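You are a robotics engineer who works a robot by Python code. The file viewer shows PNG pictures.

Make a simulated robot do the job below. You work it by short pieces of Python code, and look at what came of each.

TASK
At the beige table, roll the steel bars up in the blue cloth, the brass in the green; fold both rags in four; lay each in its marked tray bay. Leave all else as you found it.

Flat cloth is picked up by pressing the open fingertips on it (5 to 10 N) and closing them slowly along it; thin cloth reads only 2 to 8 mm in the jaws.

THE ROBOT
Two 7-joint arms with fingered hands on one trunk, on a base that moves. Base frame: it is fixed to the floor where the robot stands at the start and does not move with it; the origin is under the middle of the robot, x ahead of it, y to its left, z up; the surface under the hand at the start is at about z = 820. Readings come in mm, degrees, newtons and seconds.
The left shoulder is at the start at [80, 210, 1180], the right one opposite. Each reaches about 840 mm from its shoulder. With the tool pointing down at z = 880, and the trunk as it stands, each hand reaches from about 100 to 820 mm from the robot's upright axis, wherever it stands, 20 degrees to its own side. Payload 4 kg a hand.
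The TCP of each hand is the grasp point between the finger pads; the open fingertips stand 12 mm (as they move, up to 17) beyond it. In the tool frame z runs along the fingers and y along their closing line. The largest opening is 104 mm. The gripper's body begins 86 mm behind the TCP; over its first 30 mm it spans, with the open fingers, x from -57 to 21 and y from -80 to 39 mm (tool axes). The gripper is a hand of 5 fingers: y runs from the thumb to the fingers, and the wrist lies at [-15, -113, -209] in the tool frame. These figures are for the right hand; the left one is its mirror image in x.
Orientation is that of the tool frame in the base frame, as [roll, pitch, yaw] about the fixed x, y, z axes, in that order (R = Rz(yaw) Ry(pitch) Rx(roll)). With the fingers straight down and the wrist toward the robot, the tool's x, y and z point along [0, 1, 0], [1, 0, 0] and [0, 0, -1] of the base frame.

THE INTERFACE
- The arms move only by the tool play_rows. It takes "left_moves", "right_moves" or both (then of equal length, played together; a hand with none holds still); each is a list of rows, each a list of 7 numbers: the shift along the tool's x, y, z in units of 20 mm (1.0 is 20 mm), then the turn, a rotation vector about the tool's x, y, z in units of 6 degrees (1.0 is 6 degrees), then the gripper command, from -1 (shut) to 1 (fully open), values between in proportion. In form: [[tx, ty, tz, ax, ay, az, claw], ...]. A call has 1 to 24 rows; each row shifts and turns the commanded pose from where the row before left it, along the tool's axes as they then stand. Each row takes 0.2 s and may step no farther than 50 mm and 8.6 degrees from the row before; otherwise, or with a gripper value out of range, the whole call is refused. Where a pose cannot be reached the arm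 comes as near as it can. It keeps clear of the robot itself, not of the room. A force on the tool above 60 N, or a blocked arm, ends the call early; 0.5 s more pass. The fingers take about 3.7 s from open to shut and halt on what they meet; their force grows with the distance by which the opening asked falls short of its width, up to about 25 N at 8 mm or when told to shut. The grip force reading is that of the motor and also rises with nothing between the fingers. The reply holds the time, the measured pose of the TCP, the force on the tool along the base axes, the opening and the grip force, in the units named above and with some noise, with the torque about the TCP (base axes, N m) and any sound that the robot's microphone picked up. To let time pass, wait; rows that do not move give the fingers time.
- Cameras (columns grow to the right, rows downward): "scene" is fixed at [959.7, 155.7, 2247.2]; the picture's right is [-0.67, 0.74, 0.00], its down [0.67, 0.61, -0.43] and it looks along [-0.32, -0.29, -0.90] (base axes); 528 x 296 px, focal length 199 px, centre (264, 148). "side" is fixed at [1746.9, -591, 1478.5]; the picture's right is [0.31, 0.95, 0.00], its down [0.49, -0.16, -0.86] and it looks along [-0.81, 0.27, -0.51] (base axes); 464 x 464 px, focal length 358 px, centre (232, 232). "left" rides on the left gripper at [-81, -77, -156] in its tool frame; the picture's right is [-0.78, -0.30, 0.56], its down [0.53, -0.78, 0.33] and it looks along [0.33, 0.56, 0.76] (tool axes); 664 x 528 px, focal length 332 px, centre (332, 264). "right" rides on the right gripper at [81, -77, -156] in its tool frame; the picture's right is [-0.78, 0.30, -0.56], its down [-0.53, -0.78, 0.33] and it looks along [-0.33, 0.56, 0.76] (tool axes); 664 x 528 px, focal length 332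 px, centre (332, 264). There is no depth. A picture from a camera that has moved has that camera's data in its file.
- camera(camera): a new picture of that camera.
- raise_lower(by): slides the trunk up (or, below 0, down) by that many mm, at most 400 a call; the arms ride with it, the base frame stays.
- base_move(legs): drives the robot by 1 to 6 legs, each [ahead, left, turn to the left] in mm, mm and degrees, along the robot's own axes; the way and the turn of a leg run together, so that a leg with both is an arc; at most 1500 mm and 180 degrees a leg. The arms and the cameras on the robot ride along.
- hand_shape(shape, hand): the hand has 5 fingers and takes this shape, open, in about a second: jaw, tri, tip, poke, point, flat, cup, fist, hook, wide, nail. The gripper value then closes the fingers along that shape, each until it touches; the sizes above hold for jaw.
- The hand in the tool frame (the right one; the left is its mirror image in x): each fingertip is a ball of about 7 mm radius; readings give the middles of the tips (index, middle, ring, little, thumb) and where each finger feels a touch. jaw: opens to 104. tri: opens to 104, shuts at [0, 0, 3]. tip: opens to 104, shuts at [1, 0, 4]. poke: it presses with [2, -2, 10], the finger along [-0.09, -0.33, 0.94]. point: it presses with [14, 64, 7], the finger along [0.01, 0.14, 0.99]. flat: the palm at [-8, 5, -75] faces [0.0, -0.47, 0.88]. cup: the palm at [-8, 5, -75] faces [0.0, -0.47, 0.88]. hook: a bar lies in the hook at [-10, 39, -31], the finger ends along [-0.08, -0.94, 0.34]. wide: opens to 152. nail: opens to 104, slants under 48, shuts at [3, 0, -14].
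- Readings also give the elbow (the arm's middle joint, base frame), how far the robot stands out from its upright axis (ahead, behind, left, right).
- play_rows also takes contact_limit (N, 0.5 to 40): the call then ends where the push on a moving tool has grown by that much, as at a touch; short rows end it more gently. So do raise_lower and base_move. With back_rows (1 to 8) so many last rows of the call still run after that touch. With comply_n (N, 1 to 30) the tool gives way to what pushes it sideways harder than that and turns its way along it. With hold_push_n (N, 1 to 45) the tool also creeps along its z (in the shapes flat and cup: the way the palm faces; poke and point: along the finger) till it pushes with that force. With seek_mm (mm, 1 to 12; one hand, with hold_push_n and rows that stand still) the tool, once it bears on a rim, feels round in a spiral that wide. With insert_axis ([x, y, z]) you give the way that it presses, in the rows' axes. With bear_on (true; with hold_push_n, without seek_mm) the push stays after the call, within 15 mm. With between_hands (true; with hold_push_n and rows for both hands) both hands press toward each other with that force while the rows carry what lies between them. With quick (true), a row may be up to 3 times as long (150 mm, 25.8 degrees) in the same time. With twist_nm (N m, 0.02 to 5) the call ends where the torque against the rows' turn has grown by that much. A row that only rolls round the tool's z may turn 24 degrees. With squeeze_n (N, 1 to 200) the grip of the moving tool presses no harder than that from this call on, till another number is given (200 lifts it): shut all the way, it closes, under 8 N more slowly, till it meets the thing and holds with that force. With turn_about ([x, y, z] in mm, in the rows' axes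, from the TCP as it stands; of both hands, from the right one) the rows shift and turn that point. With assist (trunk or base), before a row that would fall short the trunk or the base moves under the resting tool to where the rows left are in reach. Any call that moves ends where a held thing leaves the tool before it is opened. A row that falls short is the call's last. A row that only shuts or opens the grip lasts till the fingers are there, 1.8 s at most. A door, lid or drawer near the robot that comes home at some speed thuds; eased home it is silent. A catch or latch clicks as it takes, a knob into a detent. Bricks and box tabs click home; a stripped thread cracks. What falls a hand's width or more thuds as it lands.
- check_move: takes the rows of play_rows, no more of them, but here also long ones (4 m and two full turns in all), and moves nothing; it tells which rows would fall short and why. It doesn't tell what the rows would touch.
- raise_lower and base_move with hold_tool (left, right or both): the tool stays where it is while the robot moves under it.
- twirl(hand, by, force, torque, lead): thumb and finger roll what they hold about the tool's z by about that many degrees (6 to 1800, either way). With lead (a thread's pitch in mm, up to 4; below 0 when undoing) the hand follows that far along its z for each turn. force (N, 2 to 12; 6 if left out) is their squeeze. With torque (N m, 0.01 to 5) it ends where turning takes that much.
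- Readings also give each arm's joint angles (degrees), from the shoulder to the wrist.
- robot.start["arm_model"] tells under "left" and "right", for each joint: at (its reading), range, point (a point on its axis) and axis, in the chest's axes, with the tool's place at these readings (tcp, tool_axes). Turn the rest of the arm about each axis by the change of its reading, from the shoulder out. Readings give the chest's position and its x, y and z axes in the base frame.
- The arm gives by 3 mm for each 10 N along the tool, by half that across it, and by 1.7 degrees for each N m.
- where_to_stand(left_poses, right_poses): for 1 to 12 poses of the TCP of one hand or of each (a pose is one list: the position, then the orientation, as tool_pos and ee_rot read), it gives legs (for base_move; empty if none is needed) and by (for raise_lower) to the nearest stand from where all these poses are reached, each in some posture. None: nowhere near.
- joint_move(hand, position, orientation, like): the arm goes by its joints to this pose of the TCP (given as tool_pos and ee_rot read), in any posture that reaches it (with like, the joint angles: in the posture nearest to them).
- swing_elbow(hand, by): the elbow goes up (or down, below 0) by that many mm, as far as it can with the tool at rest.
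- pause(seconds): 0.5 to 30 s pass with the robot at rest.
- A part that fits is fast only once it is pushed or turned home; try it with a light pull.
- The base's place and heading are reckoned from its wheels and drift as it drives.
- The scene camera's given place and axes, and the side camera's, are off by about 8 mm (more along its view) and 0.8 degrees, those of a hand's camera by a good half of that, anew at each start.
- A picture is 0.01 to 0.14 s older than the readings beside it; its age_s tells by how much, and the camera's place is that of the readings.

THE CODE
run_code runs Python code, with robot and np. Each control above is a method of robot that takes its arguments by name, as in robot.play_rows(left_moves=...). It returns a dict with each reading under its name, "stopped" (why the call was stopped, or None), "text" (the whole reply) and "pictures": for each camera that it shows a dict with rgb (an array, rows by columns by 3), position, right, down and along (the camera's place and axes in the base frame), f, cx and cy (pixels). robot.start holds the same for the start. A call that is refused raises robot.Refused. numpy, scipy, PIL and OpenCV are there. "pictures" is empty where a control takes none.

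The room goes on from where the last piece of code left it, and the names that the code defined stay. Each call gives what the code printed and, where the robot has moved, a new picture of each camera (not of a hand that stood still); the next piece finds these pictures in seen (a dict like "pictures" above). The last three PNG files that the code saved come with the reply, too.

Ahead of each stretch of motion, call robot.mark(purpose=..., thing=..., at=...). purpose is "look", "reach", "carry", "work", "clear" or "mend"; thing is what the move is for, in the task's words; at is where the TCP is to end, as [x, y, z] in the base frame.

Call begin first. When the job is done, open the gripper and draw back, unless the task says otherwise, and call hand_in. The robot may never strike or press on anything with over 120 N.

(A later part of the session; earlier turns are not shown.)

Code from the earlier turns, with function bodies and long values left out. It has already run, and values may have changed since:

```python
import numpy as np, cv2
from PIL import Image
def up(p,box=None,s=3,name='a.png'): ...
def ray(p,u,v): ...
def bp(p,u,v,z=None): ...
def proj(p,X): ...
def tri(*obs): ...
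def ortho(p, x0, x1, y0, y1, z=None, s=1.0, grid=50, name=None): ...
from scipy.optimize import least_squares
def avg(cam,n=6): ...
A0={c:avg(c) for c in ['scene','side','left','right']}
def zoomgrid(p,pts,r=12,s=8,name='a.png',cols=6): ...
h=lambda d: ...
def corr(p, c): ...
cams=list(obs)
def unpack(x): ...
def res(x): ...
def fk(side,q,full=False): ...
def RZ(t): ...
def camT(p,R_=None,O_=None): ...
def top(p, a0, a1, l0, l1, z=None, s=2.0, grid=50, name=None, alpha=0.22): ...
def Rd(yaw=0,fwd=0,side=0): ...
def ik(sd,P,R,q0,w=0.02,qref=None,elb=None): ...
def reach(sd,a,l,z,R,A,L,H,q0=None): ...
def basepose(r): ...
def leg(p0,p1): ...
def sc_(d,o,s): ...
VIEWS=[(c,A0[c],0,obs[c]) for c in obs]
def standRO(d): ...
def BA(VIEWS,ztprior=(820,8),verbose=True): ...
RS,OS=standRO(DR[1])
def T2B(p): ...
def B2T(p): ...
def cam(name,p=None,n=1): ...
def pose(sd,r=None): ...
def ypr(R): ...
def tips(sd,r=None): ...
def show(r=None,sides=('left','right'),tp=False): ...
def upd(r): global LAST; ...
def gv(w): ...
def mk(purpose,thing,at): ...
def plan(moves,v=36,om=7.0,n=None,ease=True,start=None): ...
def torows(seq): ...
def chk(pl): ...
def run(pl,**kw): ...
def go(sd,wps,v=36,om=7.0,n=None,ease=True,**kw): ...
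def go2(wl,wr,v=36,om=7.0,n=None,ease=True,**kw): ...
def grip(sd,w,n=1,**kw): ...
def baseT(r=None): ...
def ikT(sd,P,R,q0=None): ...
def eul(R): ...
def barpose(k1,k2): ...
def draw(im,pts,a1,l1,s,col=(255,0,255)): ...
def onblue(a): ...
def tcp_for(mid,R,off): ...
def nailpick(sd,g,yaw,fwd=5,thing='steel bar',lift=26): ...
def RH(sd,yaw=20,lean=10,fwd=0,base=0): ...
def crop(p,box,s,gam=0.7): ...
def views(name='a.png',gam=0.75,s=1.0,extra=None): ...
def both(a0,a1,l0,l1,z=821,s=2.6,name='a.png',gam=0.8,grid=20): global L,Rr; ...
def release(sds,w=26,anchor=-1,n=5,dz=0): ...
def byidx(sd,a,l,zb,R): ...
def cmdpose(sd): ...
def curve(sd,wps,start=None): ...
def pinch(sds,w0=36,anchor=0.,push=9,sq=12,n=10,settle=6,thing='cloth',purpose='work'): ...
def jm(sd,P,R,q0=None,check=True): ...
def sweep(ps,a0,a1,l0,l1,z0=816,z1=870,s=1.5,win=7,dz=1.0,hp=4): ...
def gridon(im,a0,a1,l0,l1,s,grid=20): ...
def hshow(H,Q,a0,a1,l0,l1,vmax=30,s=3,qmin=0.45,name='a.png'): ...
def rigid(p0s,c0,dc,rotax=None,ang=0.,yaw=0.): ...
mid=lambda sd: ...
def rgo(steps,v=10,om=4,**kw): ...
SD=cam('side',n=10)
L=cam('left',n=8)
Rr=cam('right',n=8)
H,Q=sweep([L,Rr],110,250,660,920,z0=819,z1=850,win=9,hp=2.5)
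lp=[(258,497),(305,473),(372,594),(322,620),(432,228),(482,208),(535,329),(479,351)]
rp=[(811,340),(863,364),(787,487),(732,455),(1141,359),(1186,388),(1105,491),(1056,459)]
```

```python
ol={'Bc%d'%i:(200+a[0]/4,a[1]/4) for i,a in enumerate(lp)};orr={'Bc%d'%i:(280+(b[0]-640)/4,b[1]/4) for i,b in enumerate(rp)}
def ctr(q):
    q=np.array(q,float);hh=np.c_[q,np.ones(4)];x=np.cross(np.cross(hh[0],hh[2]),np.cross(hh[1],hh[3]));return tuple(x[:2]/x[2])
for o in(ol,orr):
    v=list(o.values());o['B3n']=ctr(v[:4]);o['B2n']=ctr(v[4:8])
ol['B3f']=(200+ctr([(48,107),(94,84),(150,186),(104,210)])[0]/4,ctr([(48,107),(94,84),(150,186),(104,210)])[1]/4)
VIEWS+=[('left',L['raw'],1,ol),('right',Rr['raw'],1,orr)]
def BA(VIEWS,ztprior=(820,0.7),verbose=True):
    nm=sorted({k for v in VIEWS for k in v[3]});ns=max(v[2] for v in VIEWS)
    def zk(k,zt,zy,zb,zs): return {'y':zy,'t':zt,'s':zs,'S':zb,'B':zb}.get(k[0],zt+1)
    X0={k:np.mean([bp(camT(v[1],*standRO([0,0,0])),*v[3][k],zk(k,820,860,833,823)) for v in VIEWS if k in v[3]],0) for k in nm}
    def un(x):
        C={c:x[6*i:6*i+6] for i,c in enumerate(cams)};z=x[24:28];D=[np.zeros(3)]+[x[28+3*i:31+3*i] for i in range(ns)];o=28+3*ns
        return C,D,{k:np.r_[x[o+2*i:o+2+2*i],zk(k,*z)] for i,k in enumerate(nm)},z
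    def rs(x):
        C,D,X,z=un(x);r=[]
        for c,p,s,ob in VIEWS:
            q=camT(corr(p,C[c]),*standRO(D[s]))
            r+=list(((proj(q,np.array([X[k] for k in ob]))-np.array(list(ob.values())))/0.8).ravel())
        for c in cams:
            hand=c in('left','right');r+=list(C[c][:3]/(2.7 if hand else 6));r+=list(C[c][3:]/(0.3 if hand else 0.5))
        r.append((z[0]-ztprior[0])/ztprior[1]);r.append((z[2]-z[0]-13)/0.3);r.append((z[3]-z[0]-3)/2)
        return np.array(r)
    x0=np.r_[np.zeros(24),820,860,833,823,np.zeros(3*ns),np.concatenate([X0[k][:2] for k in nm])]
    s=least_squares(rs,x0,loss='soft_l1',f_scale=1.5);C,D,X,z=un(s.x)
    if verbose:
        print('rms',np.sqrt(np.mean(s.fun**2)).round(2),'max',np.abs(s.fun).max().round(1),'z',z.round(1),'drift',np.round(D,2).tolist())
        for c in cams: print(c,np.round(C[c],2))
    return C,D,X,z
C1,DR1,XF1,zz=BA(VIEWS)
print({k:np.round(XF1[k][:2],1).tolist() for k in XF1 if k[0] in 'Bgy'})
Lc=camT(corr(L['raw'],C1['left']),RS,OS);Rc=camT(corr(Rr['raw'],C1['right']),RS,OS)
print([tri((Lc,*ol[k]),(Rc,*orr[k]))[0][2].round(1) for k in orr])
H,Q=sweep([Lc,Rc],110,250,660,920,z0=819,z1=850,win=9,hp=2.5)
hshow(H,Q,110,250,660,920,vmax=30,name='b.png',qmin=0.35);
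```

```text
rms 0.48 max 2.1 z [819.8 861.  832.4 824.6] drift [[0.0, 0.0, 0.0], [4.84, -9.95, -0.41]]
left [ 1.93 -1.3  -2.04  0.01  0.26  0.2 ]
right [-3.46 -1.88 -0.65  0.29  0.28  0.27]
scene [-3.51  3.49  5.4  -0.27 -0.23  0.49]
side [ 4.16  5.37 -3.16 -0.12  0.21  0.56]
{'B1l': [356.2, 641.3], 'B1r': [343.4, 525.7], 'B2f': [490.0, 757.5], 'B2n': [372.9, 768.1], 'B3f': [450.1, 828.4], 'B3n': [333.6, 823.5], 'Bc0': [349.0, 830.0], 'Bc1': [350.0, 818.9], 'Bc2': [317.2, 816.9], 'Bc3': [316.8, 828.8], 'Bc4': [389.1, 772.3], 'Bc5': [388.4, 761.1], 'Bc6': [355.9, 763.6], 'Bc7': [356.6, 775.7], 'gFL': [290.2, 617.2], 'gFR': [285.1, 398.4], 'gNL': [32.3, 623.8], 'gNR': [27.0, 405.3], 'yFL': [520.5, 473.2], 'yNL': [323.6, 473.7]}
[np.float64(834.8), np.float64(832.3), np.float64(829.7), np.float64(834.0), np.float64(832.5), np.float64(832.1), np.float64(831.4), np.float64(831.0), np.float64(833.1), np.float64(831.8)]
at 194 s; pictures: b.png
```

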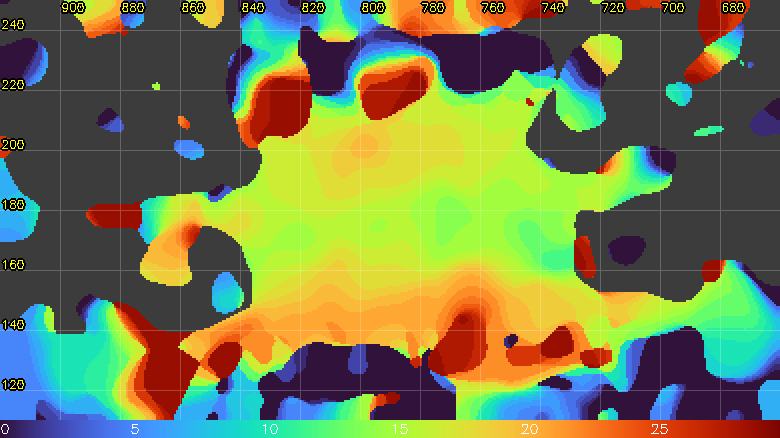

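```python
C0,DR,XF=C1,DR1,XF1;RS,OS=standRO(DR[1]);FIX={c:camT(corr(A0[c],C0[c])) for c in('scene','side')}
Rl=Rd(-8,fwd=-19,side=-14);Rq=Rd(14,fwd=-19,side=14)
IDX={'left':np.array([0.4,31.8,3.9]),'right':np.array([-0.3,31.8,4.2])}
mk('mend','blue cloth',[130,725,845])
pl=plan({'left':[(byidx('left',161,843,852,Rl),Rl,50),byidx('left',160,843,843,Rl)],'right':[(byidx('right',168,724,852,Rq),Rq,50),byidx('right',167,724,843,Rq)]},n=7)
for sd in pl: pl[sd]=[pl[sd][0]]+[(p,R,50) for p,R,w in pl[sd][1:]]
run(pl);show()
go2([byidx('left',160,843,822.5,Rl)],[byidx('right',167,724,822.5,Rq)],n=7,contact_limit=5);show(tp=True)
print(tips('left')[[0,4]].round(1),tips('right')[[0,4]].round(1))
```

```text
t 196.2 stopped: None chest z 1259.6
  left [131.3 847.3 864. ] ypr [ -7.7 -19.1 -13.9] F [-1.1  0.8  1.8] w 49.6 gf 0.1 q [ -2 -12  16 122  20 -95 -10] elb [-173  859  971]
  right [139.4 716.3 863.9] ypr [ 13.7 -19.3  13.8] F [ 1.9  0.  -0.3] w 49.3 gf 0.0 q [ 17  21 -75 104  14 -88  55] elb [ -5 392 977]
  > left joints allow a turn about the tool's z of: [40.0, -60.0]
  > right joints allow a turn about the tool's z of: [110.0, -220.0]
t 198.2 stopped: stopped in row 7 (right hand): the force on the tool changed by as much as was asked; the commanded pose now lies on the row's line, as far along as the tool got chest z 1259.5
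  left [131.9 847.7 845.8] ypr [ -7.7 -19.  -13.9] F [-0.5 -1.5  1.8] w 49.9 gf 0.1 q [ -2 -14  16 119  21 -91 -11] elb [-180  859  973]
    tips [[0.0, 32.0, 5.2], [9.1, -2.8, -47.6], [24.7, -7.6, -54.8], [36.2, -8.5, -60.6], [-0.1, -33.1, 3.0]] low 3.6
  right [139.6 716.1 846.3] ypr [ 13.7 -19.3  13.9] F [0.7 0.2 3.3] w 48.6 gf 0.1 q [ 19  18 -77 102  13 -85  53] elb [-18 392 973]
    tips [[-0.6, 31.1, 3.5], [-8.6, -4.1, -47.7], [-24.8, -7.6, -54.9], [-36.3, -8.9, -62.1], [-0.3, -33.0, 2.8]] low 5.7
  > left joints allow a turn about the tool's z of: [50.0, -60.0]
  > right joints allow a turn about the tool's z of: [120.0, -210.0]
  > stopped in row 7 (right hand): the force on the tool changed by as much as was asked; the commanded pose now lies on the row's line, as far along as the tool got
[[160.1 842.6 830.6]
 [ 99.9 851.2 853.8]] [[167.  723.  832.7]
 [108.4 708.9 854.6]]
at 198 s; pictures: scene, right, left, side
```

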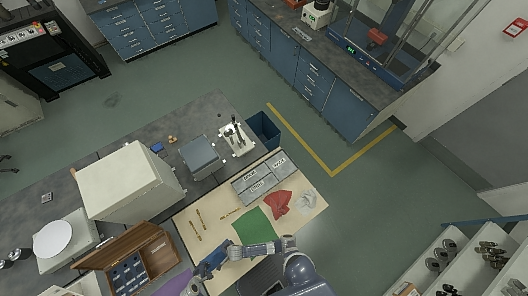

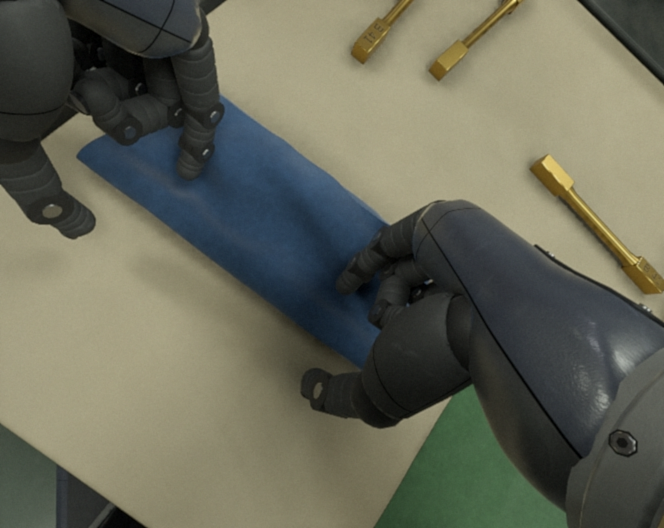

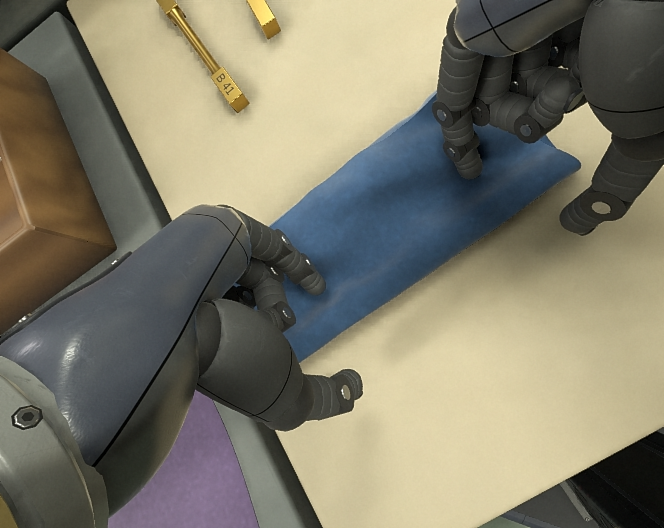

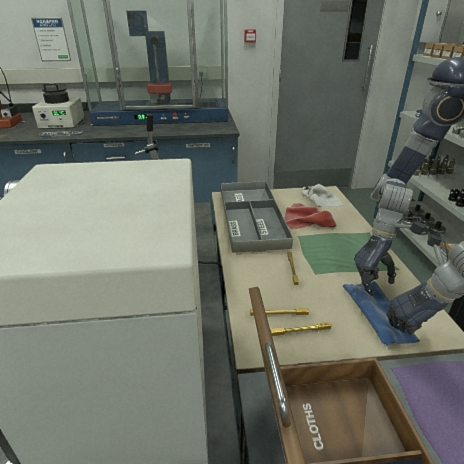

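```python
L=cam('left',n=8);Rr=cam('right',n=8)
H,Q=sweep([L,Rr],110,250,660,920,z0=819,z1=850,win=8,hp=2.0)
im=hshow(H,Q,110,250,660,920,vmax=30,name=None,qmin=0.35)
a=top(L,110,250,660,920,z=833,s=3,grid=20);b=top(Rr,110,250,660,920,z=833,s=3,grid=20)
en=lambda x:np.clip((x.astype(float)-15)*1.9,0,255).astype(np.uint8)
Image.fromarray(np.vstack([im,en(a),en(b)])).save('a.png')
```

```text
at 198 s; pictures: a.png
```

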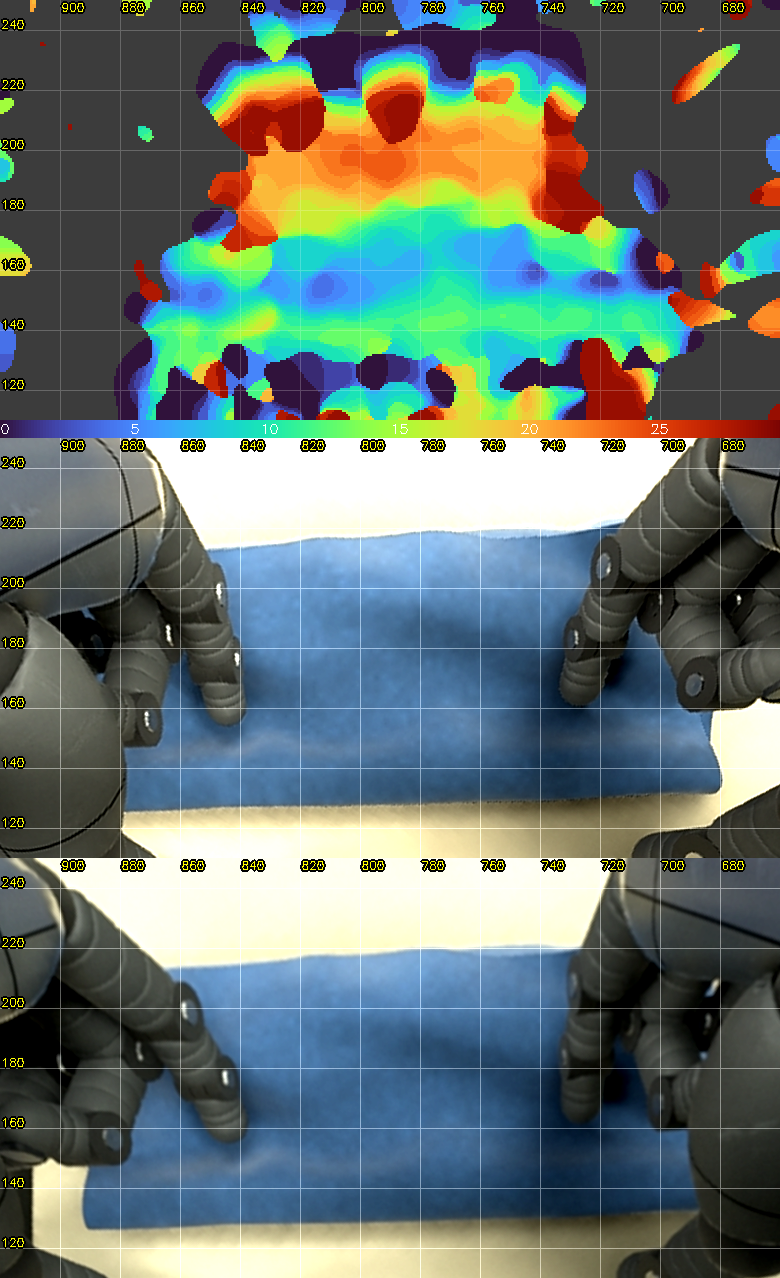

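```python
pl_,Rl_=pose('left');pr_,Rq_=pose('right')
mk('mend','blue cloth',pr_+[-60,0,-3])
pl=plan({'left':[(pl_+[-3,0,-1.5],None,50),pl_+[-62,0,-1.5]],'right':[(pr_+[-3,0,-3.3],None,50),pr_+[-62,-2,-3.5]]},v=7)
run(pl);show(tp=False);print(tips('left')[[0,4]].round(1),tips('right')[[0,4]].round(1))
both(50,260,660,920,z=826)
```

```text
t 200.9 stopped: None chest z 1259.3
  left [ 70.3 848.8 844.8] ypr [ -7.7 -19.  -13.9] F [-0.3 -0.1  0.8] w 50.9 gf 0.0 q [  1 -29  16 127  25 -85 -13] elb [-251  855 1006]
  right [ 77.7 713.5 842.8] ypr [ 14.  -19.   13.8] F [4.1 1.  0.5] w 50.2 gf 0.1 q [  44   11 -107  110    4  -86   57] elb [-63 382 966]
  > left joints allow a turn about the tool's z of: [60.0, -70.0]
  > right joints allow a turn about the tool's z of: [40.0, -230.0]
[[ 98.6 844.1 830.9]
 [ 38.2 852.2 852.8]] [[106.2 722.2 829.1]
 [ 46.5 706.1 850.9]]
at 201 s; pictures: scene, right, left, side, a.png
```

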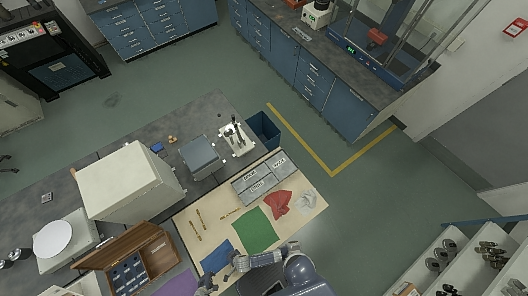

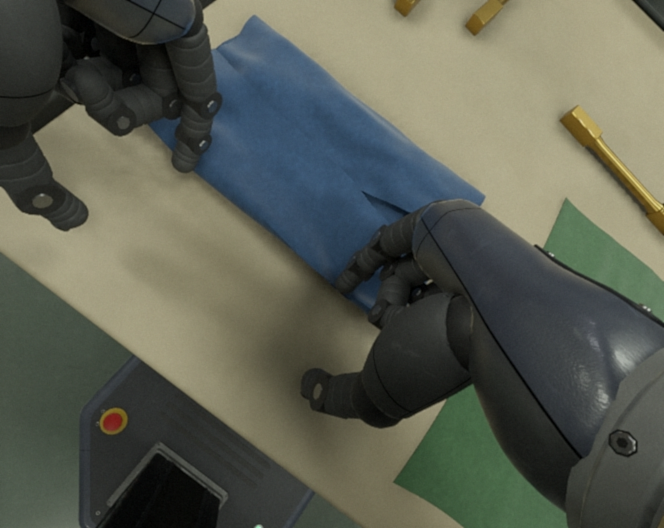

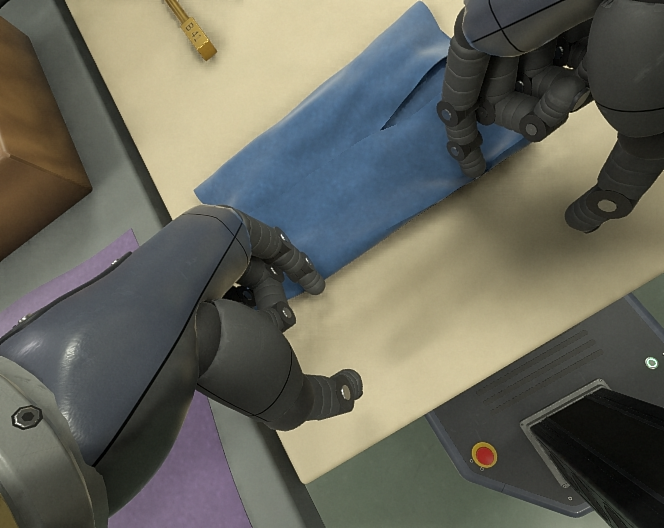

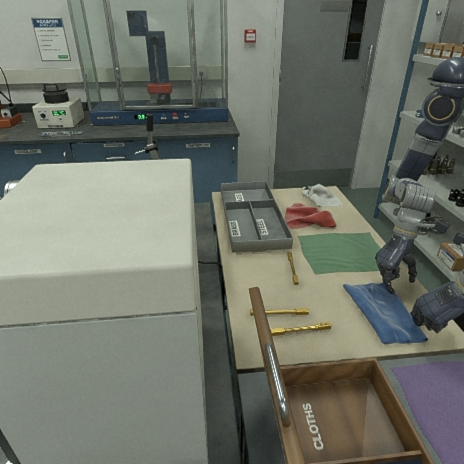

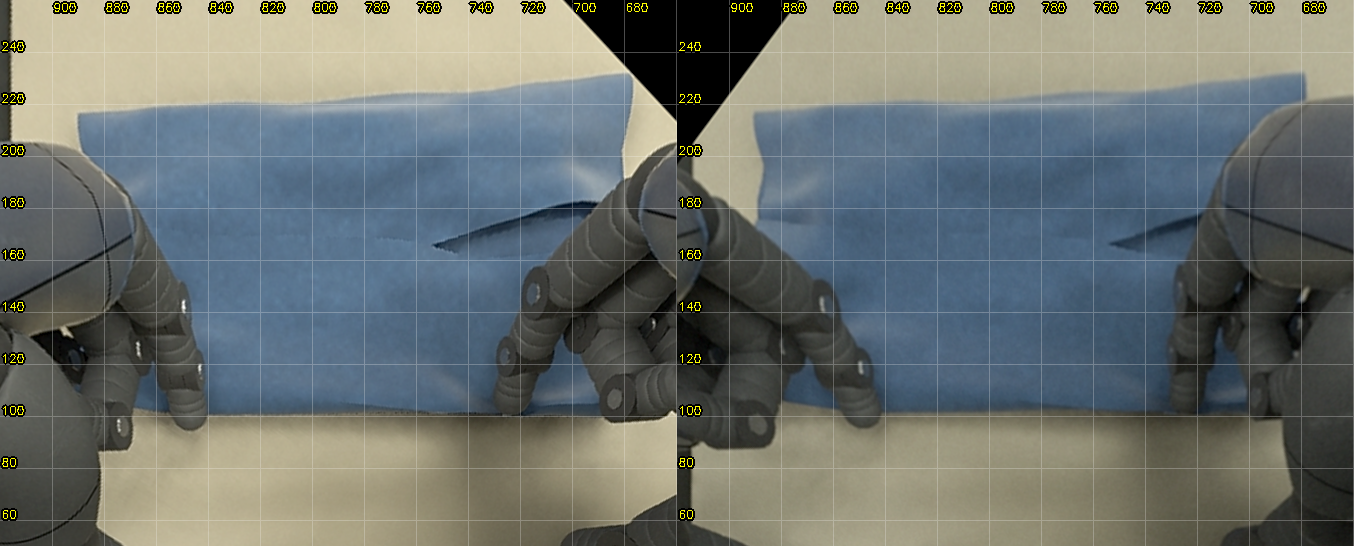

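```python
Rl=RH('left',20,8,base=2);Rq=RH('right',20,8,base=2)
IDX={'left':np.array([0.,24,4]),'right':np.array([0.,24,4.4])}
mk('mend','blue cloth',byidx('right',159,716,823,Rq))
pl=plan({'left':[(pose('left')[0]+[8,1,14],None,34),(byidx('left',158,852,846,Rl),Rl),byidx('left',163,853,826,Rl)],'right':[(pose('right')[0]+[8,-1,16],None,34),(byidx('right',154,716,846,Rq),Rq),byidx('right',159,716,826,Rq)]},v=14,om=5)
run(pl);show()
both(50,260,660,920,z=826)
```

```text
t 204.0 stopped: None chest z 1259.3
  left [140.9 860.  837.1] ypr [-18.1  -0.1  -8.3] F [0.1 1.6 3.5] w 31.4 gf 0.0 q [  0 -26  20 120  37 -68 -36] elb [-240  857  999]
  right [136.2 707.1 836.8] ypr [22.1 -0.3  7.9] F [ 1.9 -1.1 -0.2] w 32.0 gf 0.1 q [  47   22 -118  109   -6  -70   58] elb [-26 338 985]
  > left joints allow a turn about the tool's z of: [60.0, -110.0]
  > right joints allow a turn about the tool's z of: [60.0, -60.0]
at 204 s; pictures: scene, right, left, side, a.png
```

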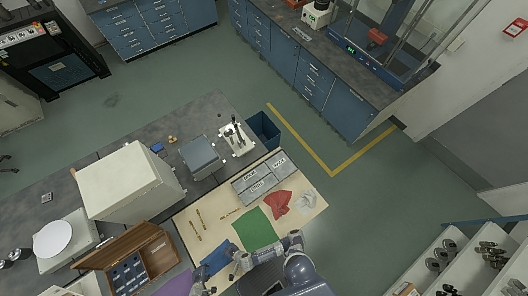

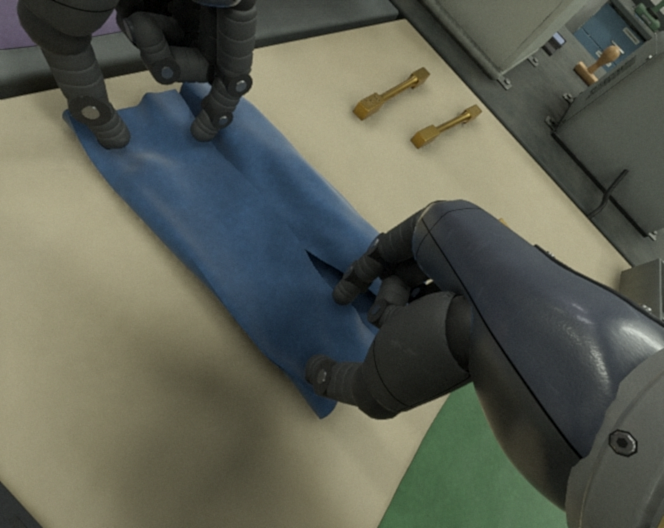

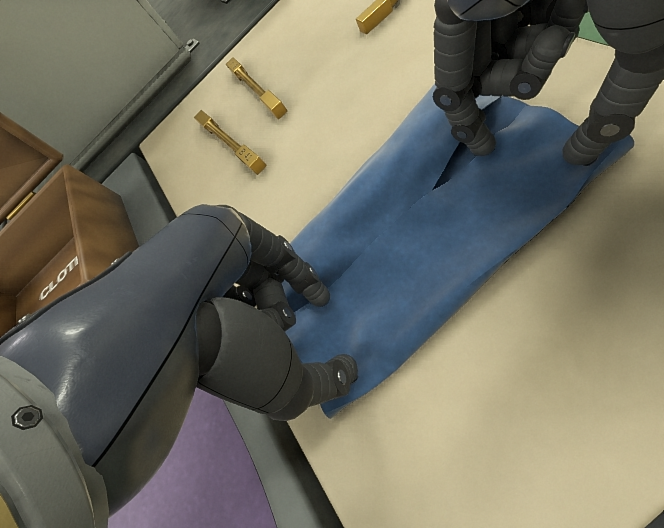

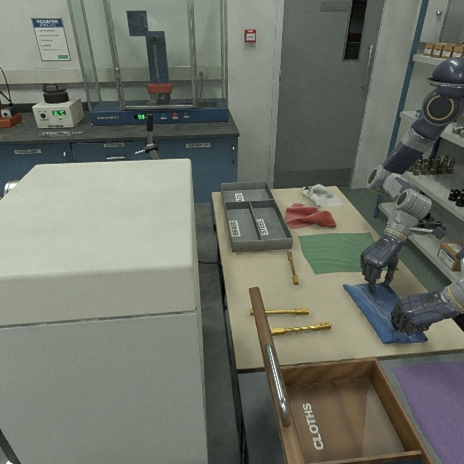

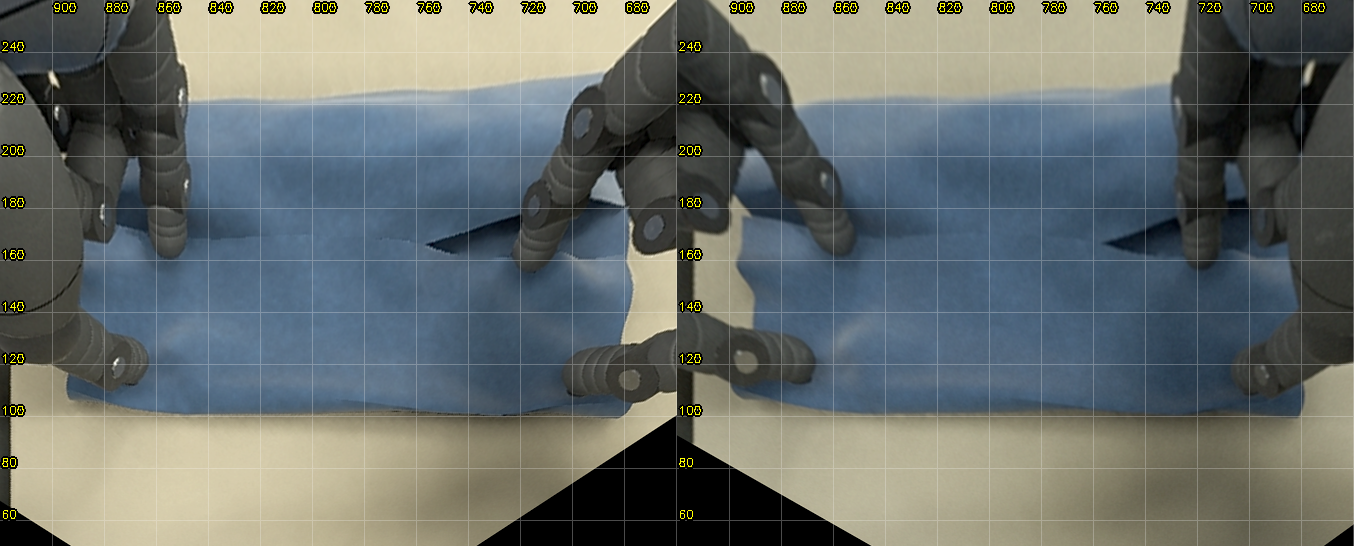

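```python
mk('mend','blue cloth',pose('right')[0]+[-15,-5,-3])
pl={}
for sd in('left','right'):
    p,R=pose(sd);y=R[:,1];y=np.array([y[0],y[1],0]);p1=np.r_[p[:2],834.3]
    pl[sd]=[(p,R,34),(p1,R,34)]+[(p1-y*17*k/9,R,34*(1-k/9)) for k in range(1,10)]+[(p1-y*17-[0,0,1],R,0)]*3
run(pl,squeeze_n=12);show(tp=True)
L=cam('left',n=2);Rr=cam('right',n=2)
Image.fromarray(np.hstack([crop(L,(430,50,630,200),3),crop(Rr,(40,50,240,200),3)])).save('a.png')
```

```text
t 207.0 stopped: None chest z 1259.3
  left [124.3 865.9 833.6] ypr [-18.1  -0.1  -8.3] F [-0.9 -1.8  0.1] w 0.0 gf 12.2 q [  1 -30  21 120  40 -67 -39] elb [-256  853 1009]
    tips [[-1.3, 4.8, 4.4], [9.1, -2.8, -47.6], [25.3, -7.6, -55.6], [37.0, -7.3, -62.8], [0.1, -4.6, 3.9]] low 2.4
  right [121.2 700.7 834.3] ypr [22.   0.1  8.1] F [ 1.2 -0.6 -0.3] w 0.0 gf 12.4 q [  50   25 -124  111   -8  -70   63] elb [-21 325 992]
    tips [[0.9, 5.5, 5.1], [-8.8, -3.0, -47.9], [-24.9, -7.2, -56.2], [-37.2, -8.3, -61.7], [-0.9, -3.7, 4.1]] low 2.4
  > left_mean force: [-1.62, 1.51, 0.34]
  > right_mean force: [-0.73, -1.18, -0.27]
  > left joints allow a turn about the tool's z of: [60.0, -50.0]
  > right joints allow a turn about the tool's z of: [190.0, -80.0]
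at 207 s; pictures: scene, right, left, side, a.png
```

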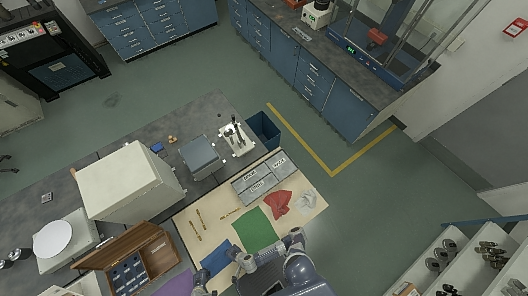

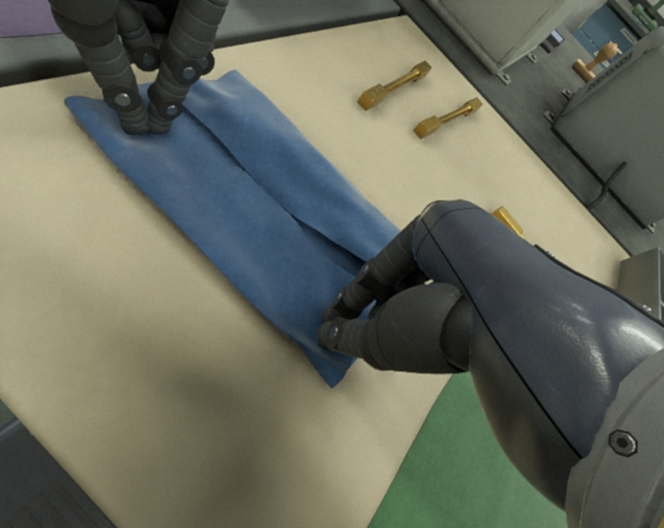

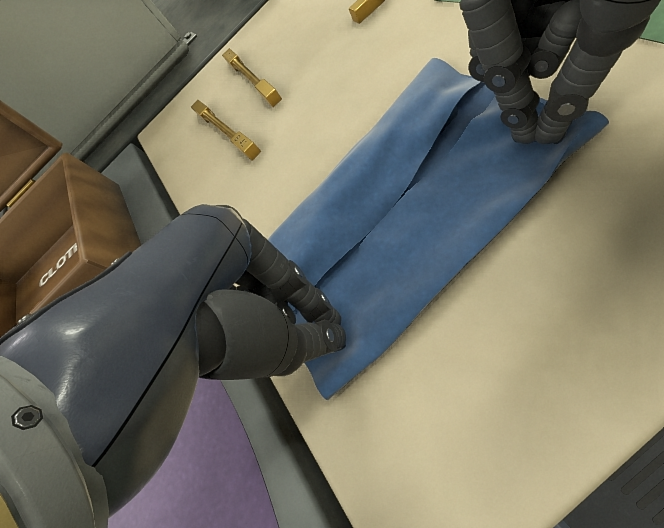

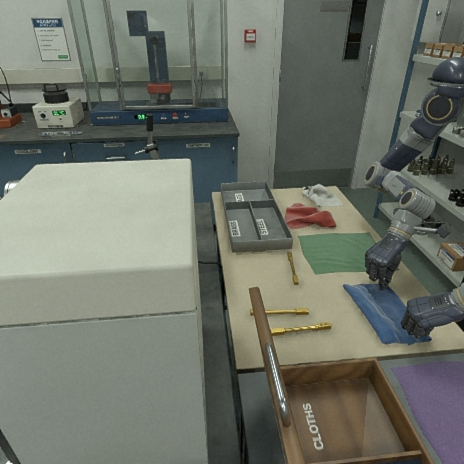

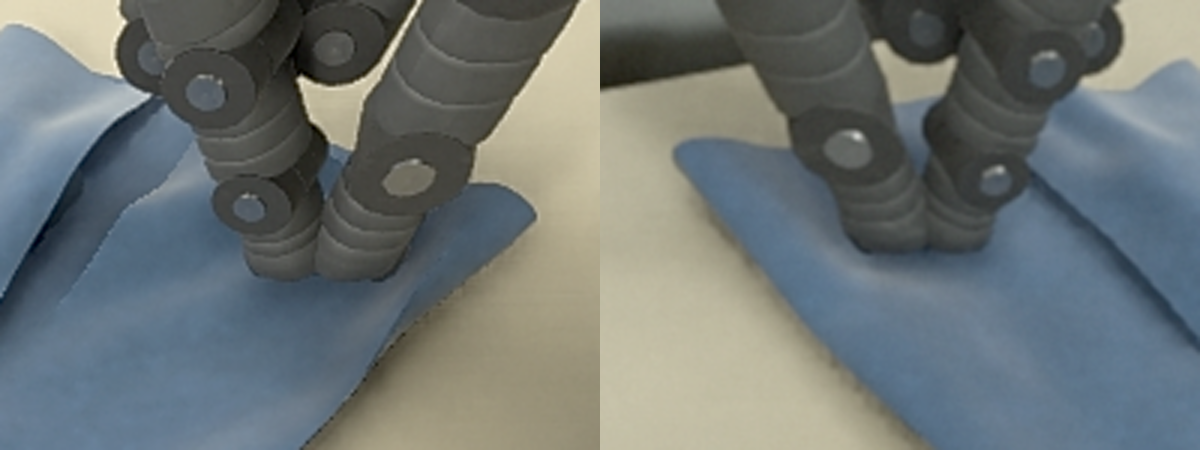

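```python
Rl=RH('left',25,0,base=2);Rq=RH('right',25,0,base=2)
IDX={'left':np.array([0.,26,4]),'right':np.array([0.,26,4.4])}
mk('mend','blue cloth',byidx('right',152,712,826,Rq))
pl={}
for sd,R,a,l in(('left',Rl,157,858),('right',Rq,152,712)):
    p,R0=pose(sd);P=byidx(sd,a,l,830,R)
    s=plan({sd:[(p+[0,0,9],None,38),((p+P)/2+[0,0,9],R),P]},n=8)[sd];pl[sd]=[s[0]]+[(p_,R_,0 if i==0 else 38) for i,(p_,R_,w) in enumerate(s[1:])]
run(pl);show()
both(70,250,660,920,z=823)
```

```text
t 209.1 stopped: None chest z 1259.3
  left [133.4 867.7 841.2] ypr [-23.2  -0.1   0.1] F [-1.3 -1.   1.8] w 37.1 gf 0.1 q [ -2 -30  18 123  32 -65 -40] elb [-256  861 1010]
  right [129.3 700.  840.6] ypr [26.7 -0.1 -0. ] F [ 0.6 -0.8  0.5] w 35.5 gf 0.0 q [  42   22 -116  110   -9  -76   52] elb [-20 347 984]
  > left joints allow a turn about the tool's z of: [60.0, -40.0]
  > right joints allow a turn about the tool's z of: [60.0, -240.0]
at 209 s; pictures: scene, right, left, side, a.png
```

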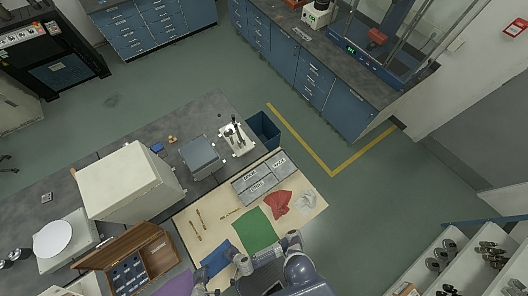

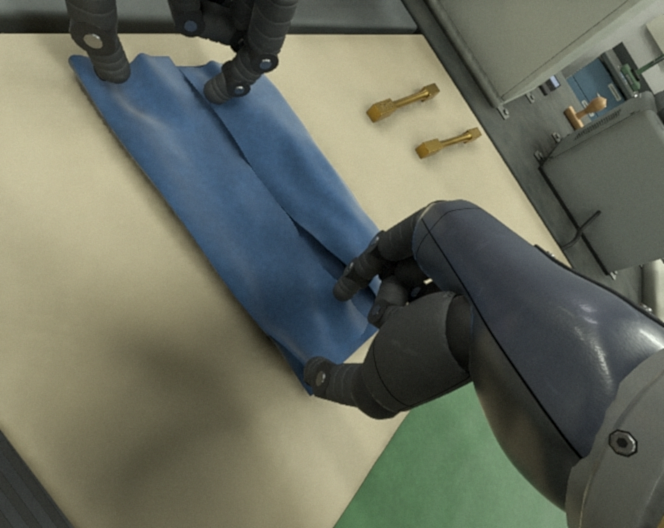

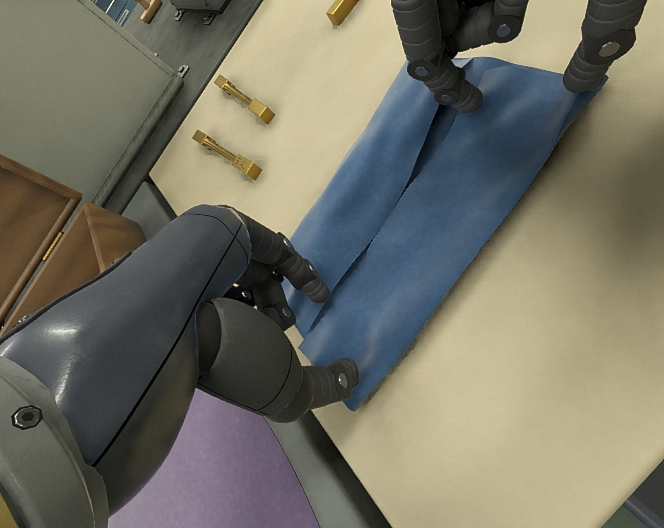

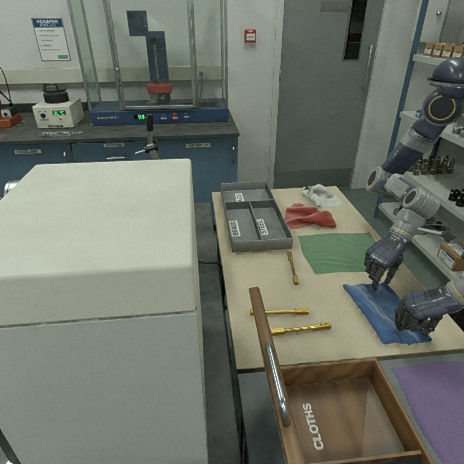

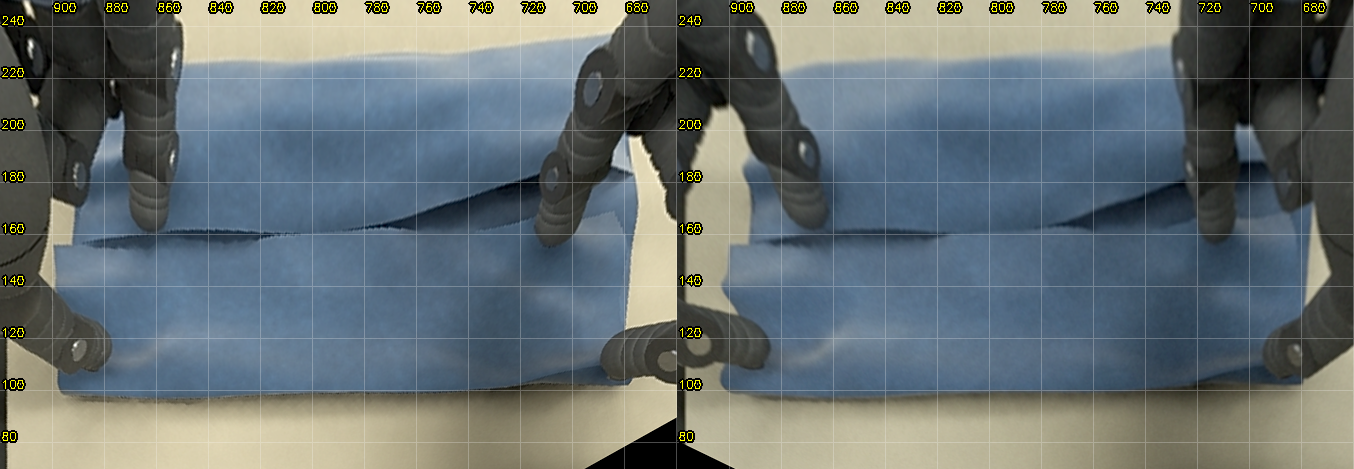

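```python
go2([(byidx('left',151.5,857,822.5,Rl),Rl,38)],[(byidx('right',158,714,822.5,Rq),Rq,38)],n=3)
pinch(['left','right'],38,anchor=0.8,push=9,thing='blue cloth',purpose='mend',settle=5)
L=cam('left',n=2);Rr=cam('right',n=2)
Image.fromarray(np.hstack([crop(L,(410,20,610,170),3),crop(Rr,(50,20,250,170),3)])).save('a.png')
```

```text
t 214.0 stopped: None chest z 1259.4
  left [115.  869.6 831.1] ypr [-23.    0.7  -0.2] F [ 3.8 -5.7  7.6] w 10.6 gf 12.1 q [ -1 -35  19 123  36 -60 -44] elb [-279  860 1026]
    tips [[-0.8, 8.1, 3.0], [8.3, -2.0, -59.6], [25.7, -4.0, -65.0], [36.8, -6.4, -70.7], [-0.9, -6.0, 0.7]] low 1.2
  right [120.6 697.8 830.8] ypr [27.4  0.4  0.6] F [2.5 4.2 8.5] w 9.9 gf 11.9 q [  44   24 -121  109  -10  -74   56] elb [-15 336 989]
    tips [[0.6, 7.7, 3.2], [-8.7, -2.1, -58.6], [-24.6, -5.1, -66.0], [-37.2, -5.9, -70.4], [-0.1, -6.5, 1.2]] low 0.7
  > left_mean force: [-5.49, -1.9, 8.2]
  > right_mean force: [3.31, -3.28, 8.52]
  > right_touch: [[4.1, 8.6, 11.0], -, -, -, -]
  > left joints allow a turn about the tool's z of: [70.0, -30.0]
  > right joints allow a turn about the tool's z of: [70.0, -70.0]
at 214 s; pictures: scene, right, left, side, a.png
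```

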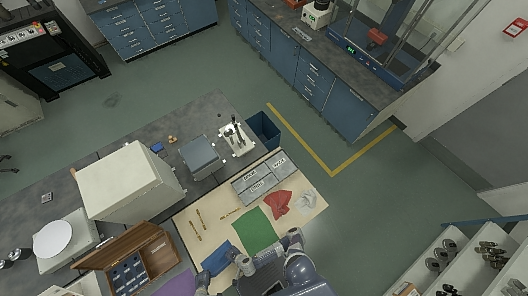

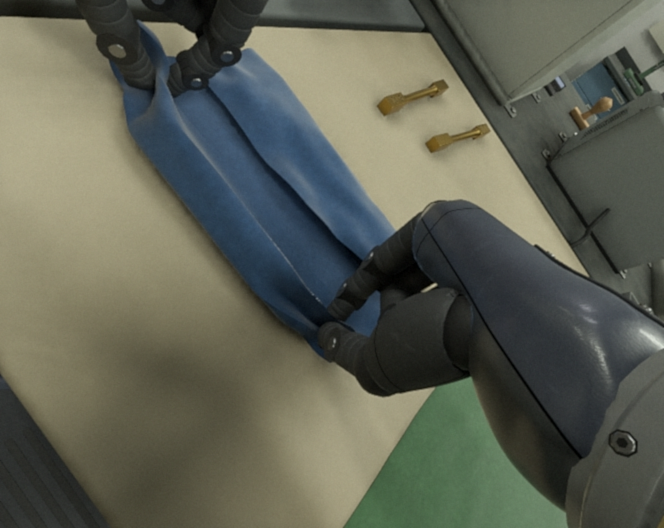

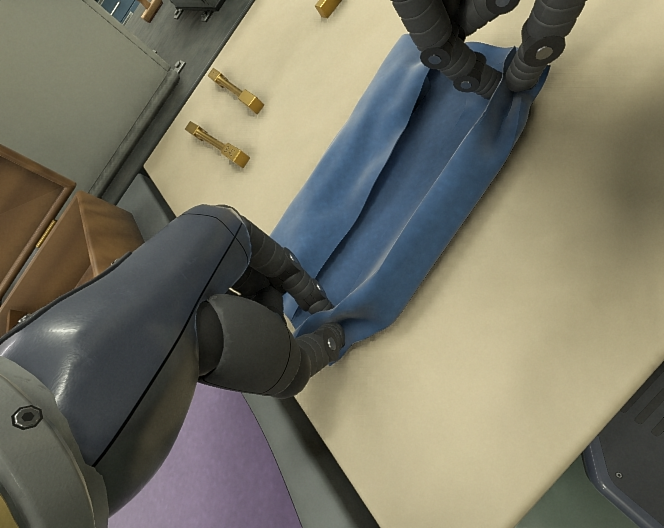

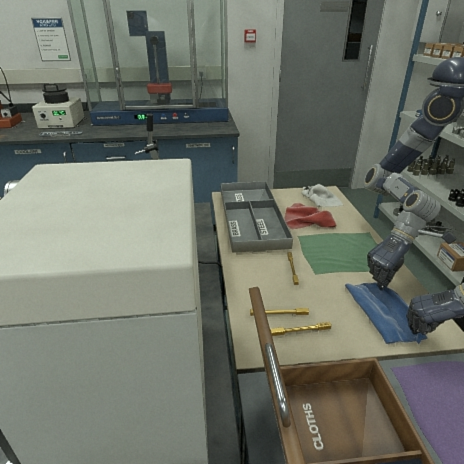

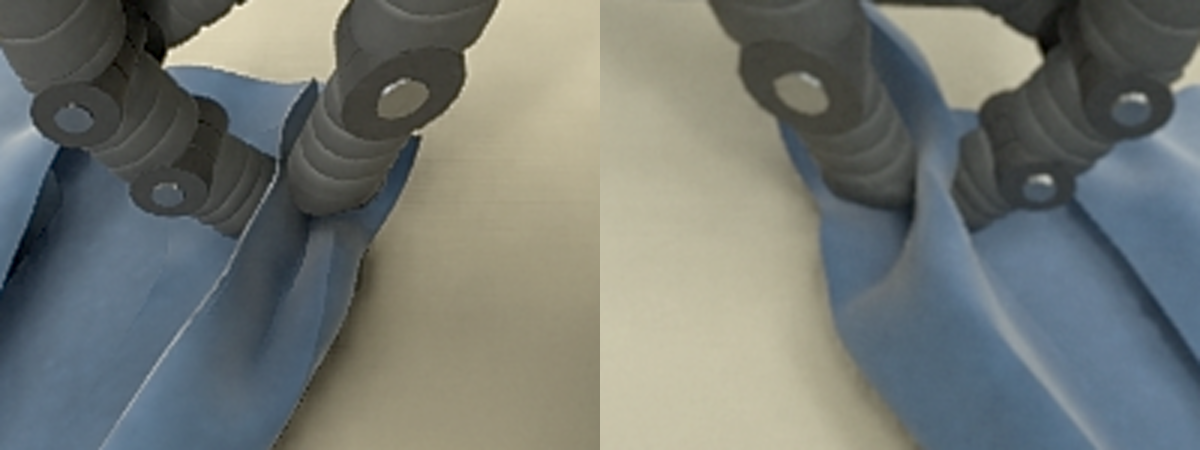

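```python
mk('work','blue cloth',[290,698,842])
pl_,_=cmdpose('left');pr_,_=cmdpose('right')
go2([(pl_+[1,-1,16],None,0),[132,868,874],[180,867,900],[232,866,884],[262,866,850]],[(pr_+[1,1,18],None,0),[138,700,882],[192,699,915],[252,697,896],[288,696,850]],v=16);show(tp=True)
both(140,330,660,920,z=834)
SD=cam('side',n=3);up(SD,(300,250,464,360),5,'b.png')
```

```text
t 217.8 stopped: None chest z 1259.9
  left [260.8 868.7 847.6] ypr [-22.8   0.1  -0.1] F [-0.  -2.8  1.8] w 10.9 gf 11.9 q [ -6  -2  22 106  23 -75 -37] elb [-116  857  961]
    tips [[-1.2, 7.7, 1.9], [8.3, -2.0, -59.6], [25.7, -4.0, -65.0], [36.8, -6.4, -70.7], [-0.9, -6.0, 0.7]] low 18.7
  right [287.8 695.1 848.6] ypr [27.3 -0.1  0.2] F [-0.3  3.  -1.2] w 9.9 gf 11.9 q [ 18  31 -74  89  11 -66  33] elb [  41  376 1000]
    tips [[1.5, 6.5, 2.2], [-8.7, -2.1, -58.6], [-24.6, -5.1, -66.0], [-37.2, -5.9, -70.4], [1.4, -7.4, 0.5]] low 19.4
  > left joints allow a turn about the tool's z of: [70.0, -230.0]
  > right joints allow a turn about the tool's z of: [150.0, -150.0]
at 218 s; pictures: scene, right, left, side, a.png, b.png
```

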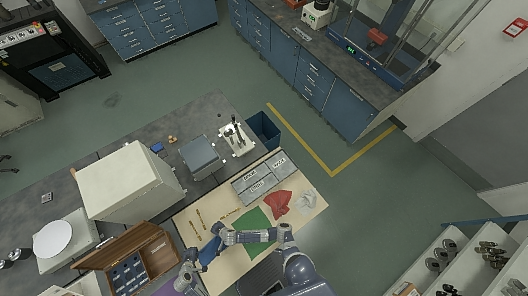

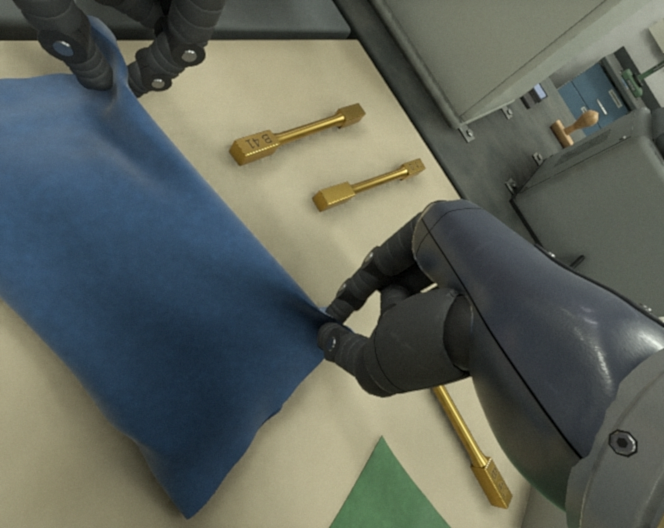

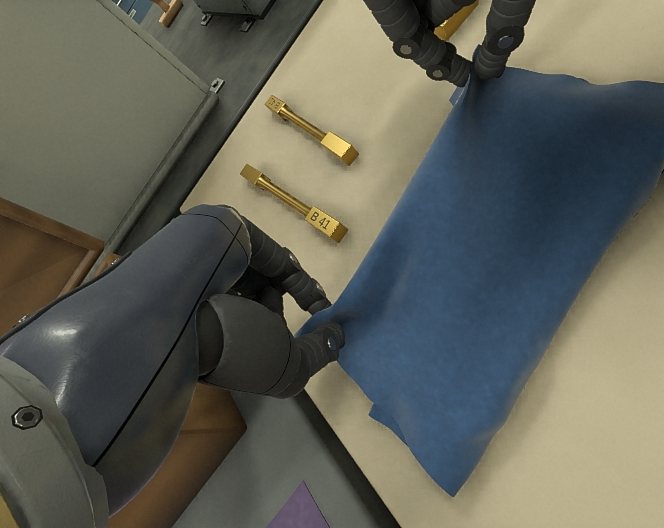

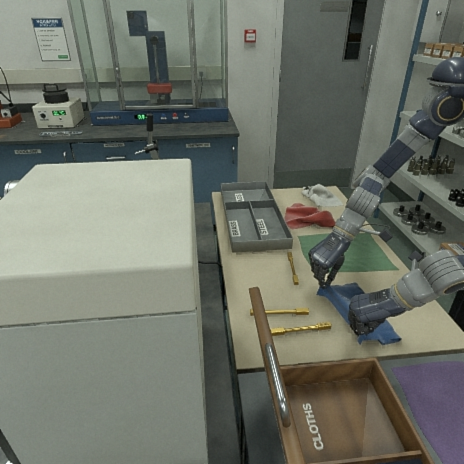

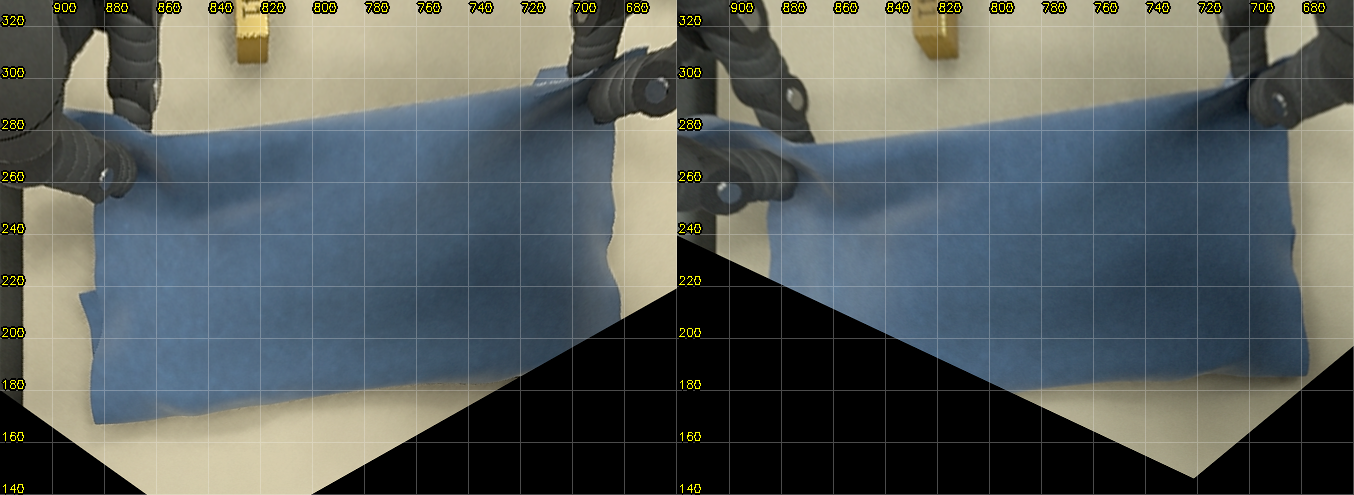

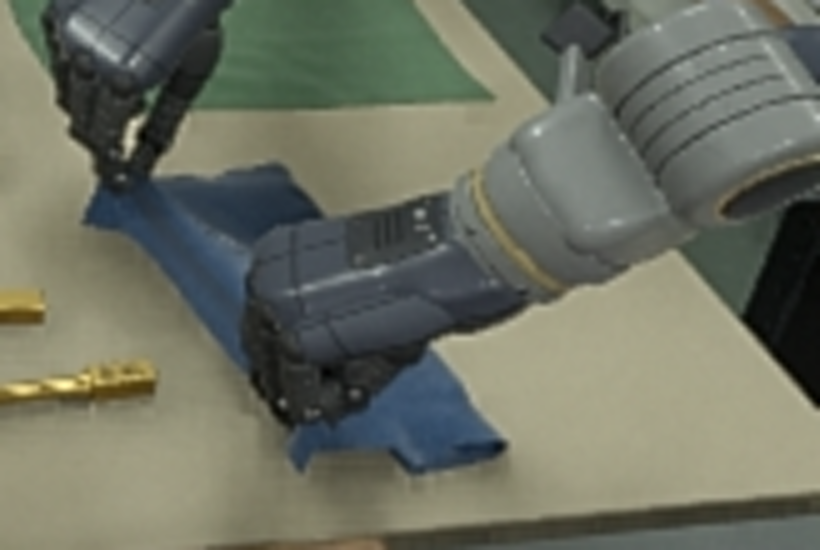

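```python
mk('clear','blue cloth',[300,690,880])
pl={}
for sd in('left','right'):
    p,R=pose(sd);y=R[:,1];q=p+[-3,0,-8]
    pl[sd]=[(p,R,0),(p+[-1.5,0,-4],R,0),(q,R,0)]+[(q+y*2.3*k,R,32) for k in range(1,6)]+[(q+y*11.5+[0,0,h],R,32) for h in(5,15,28,36)]
run(pl);show()
both(140,330,660,920,z=828)
SD=cam('side',n=3);up(SD,(300,250,464,360),5,'b.png')
```

```text
t 220.4 stopped: None chest z 1259.4
  left [267.8 865.  875.7] ypr [-22.8   0.1   0.1] F [-0.2 -0.6  1.7] w 34.9 gf 0.1 q [ -6   2  21 109  21 -80 -35] elb [-98 854 959]
  right [295.8 698.6 876.7] ypr [27.2 -0.1 -0. ] F [ 1.8 -1.4 -1.2] w 31.7 gf 0.1 q [ 15  35 -71  91  14 -70  34] elb [  62  377 1011]
  > left joints allow a turn about the tool's z of: [190.0, -230.0]
  > right joints allow a turn about the tool's z of: [160.0, -150.0]
at 220 s; pictures: scene, right, left, side, a.png, b.png
```

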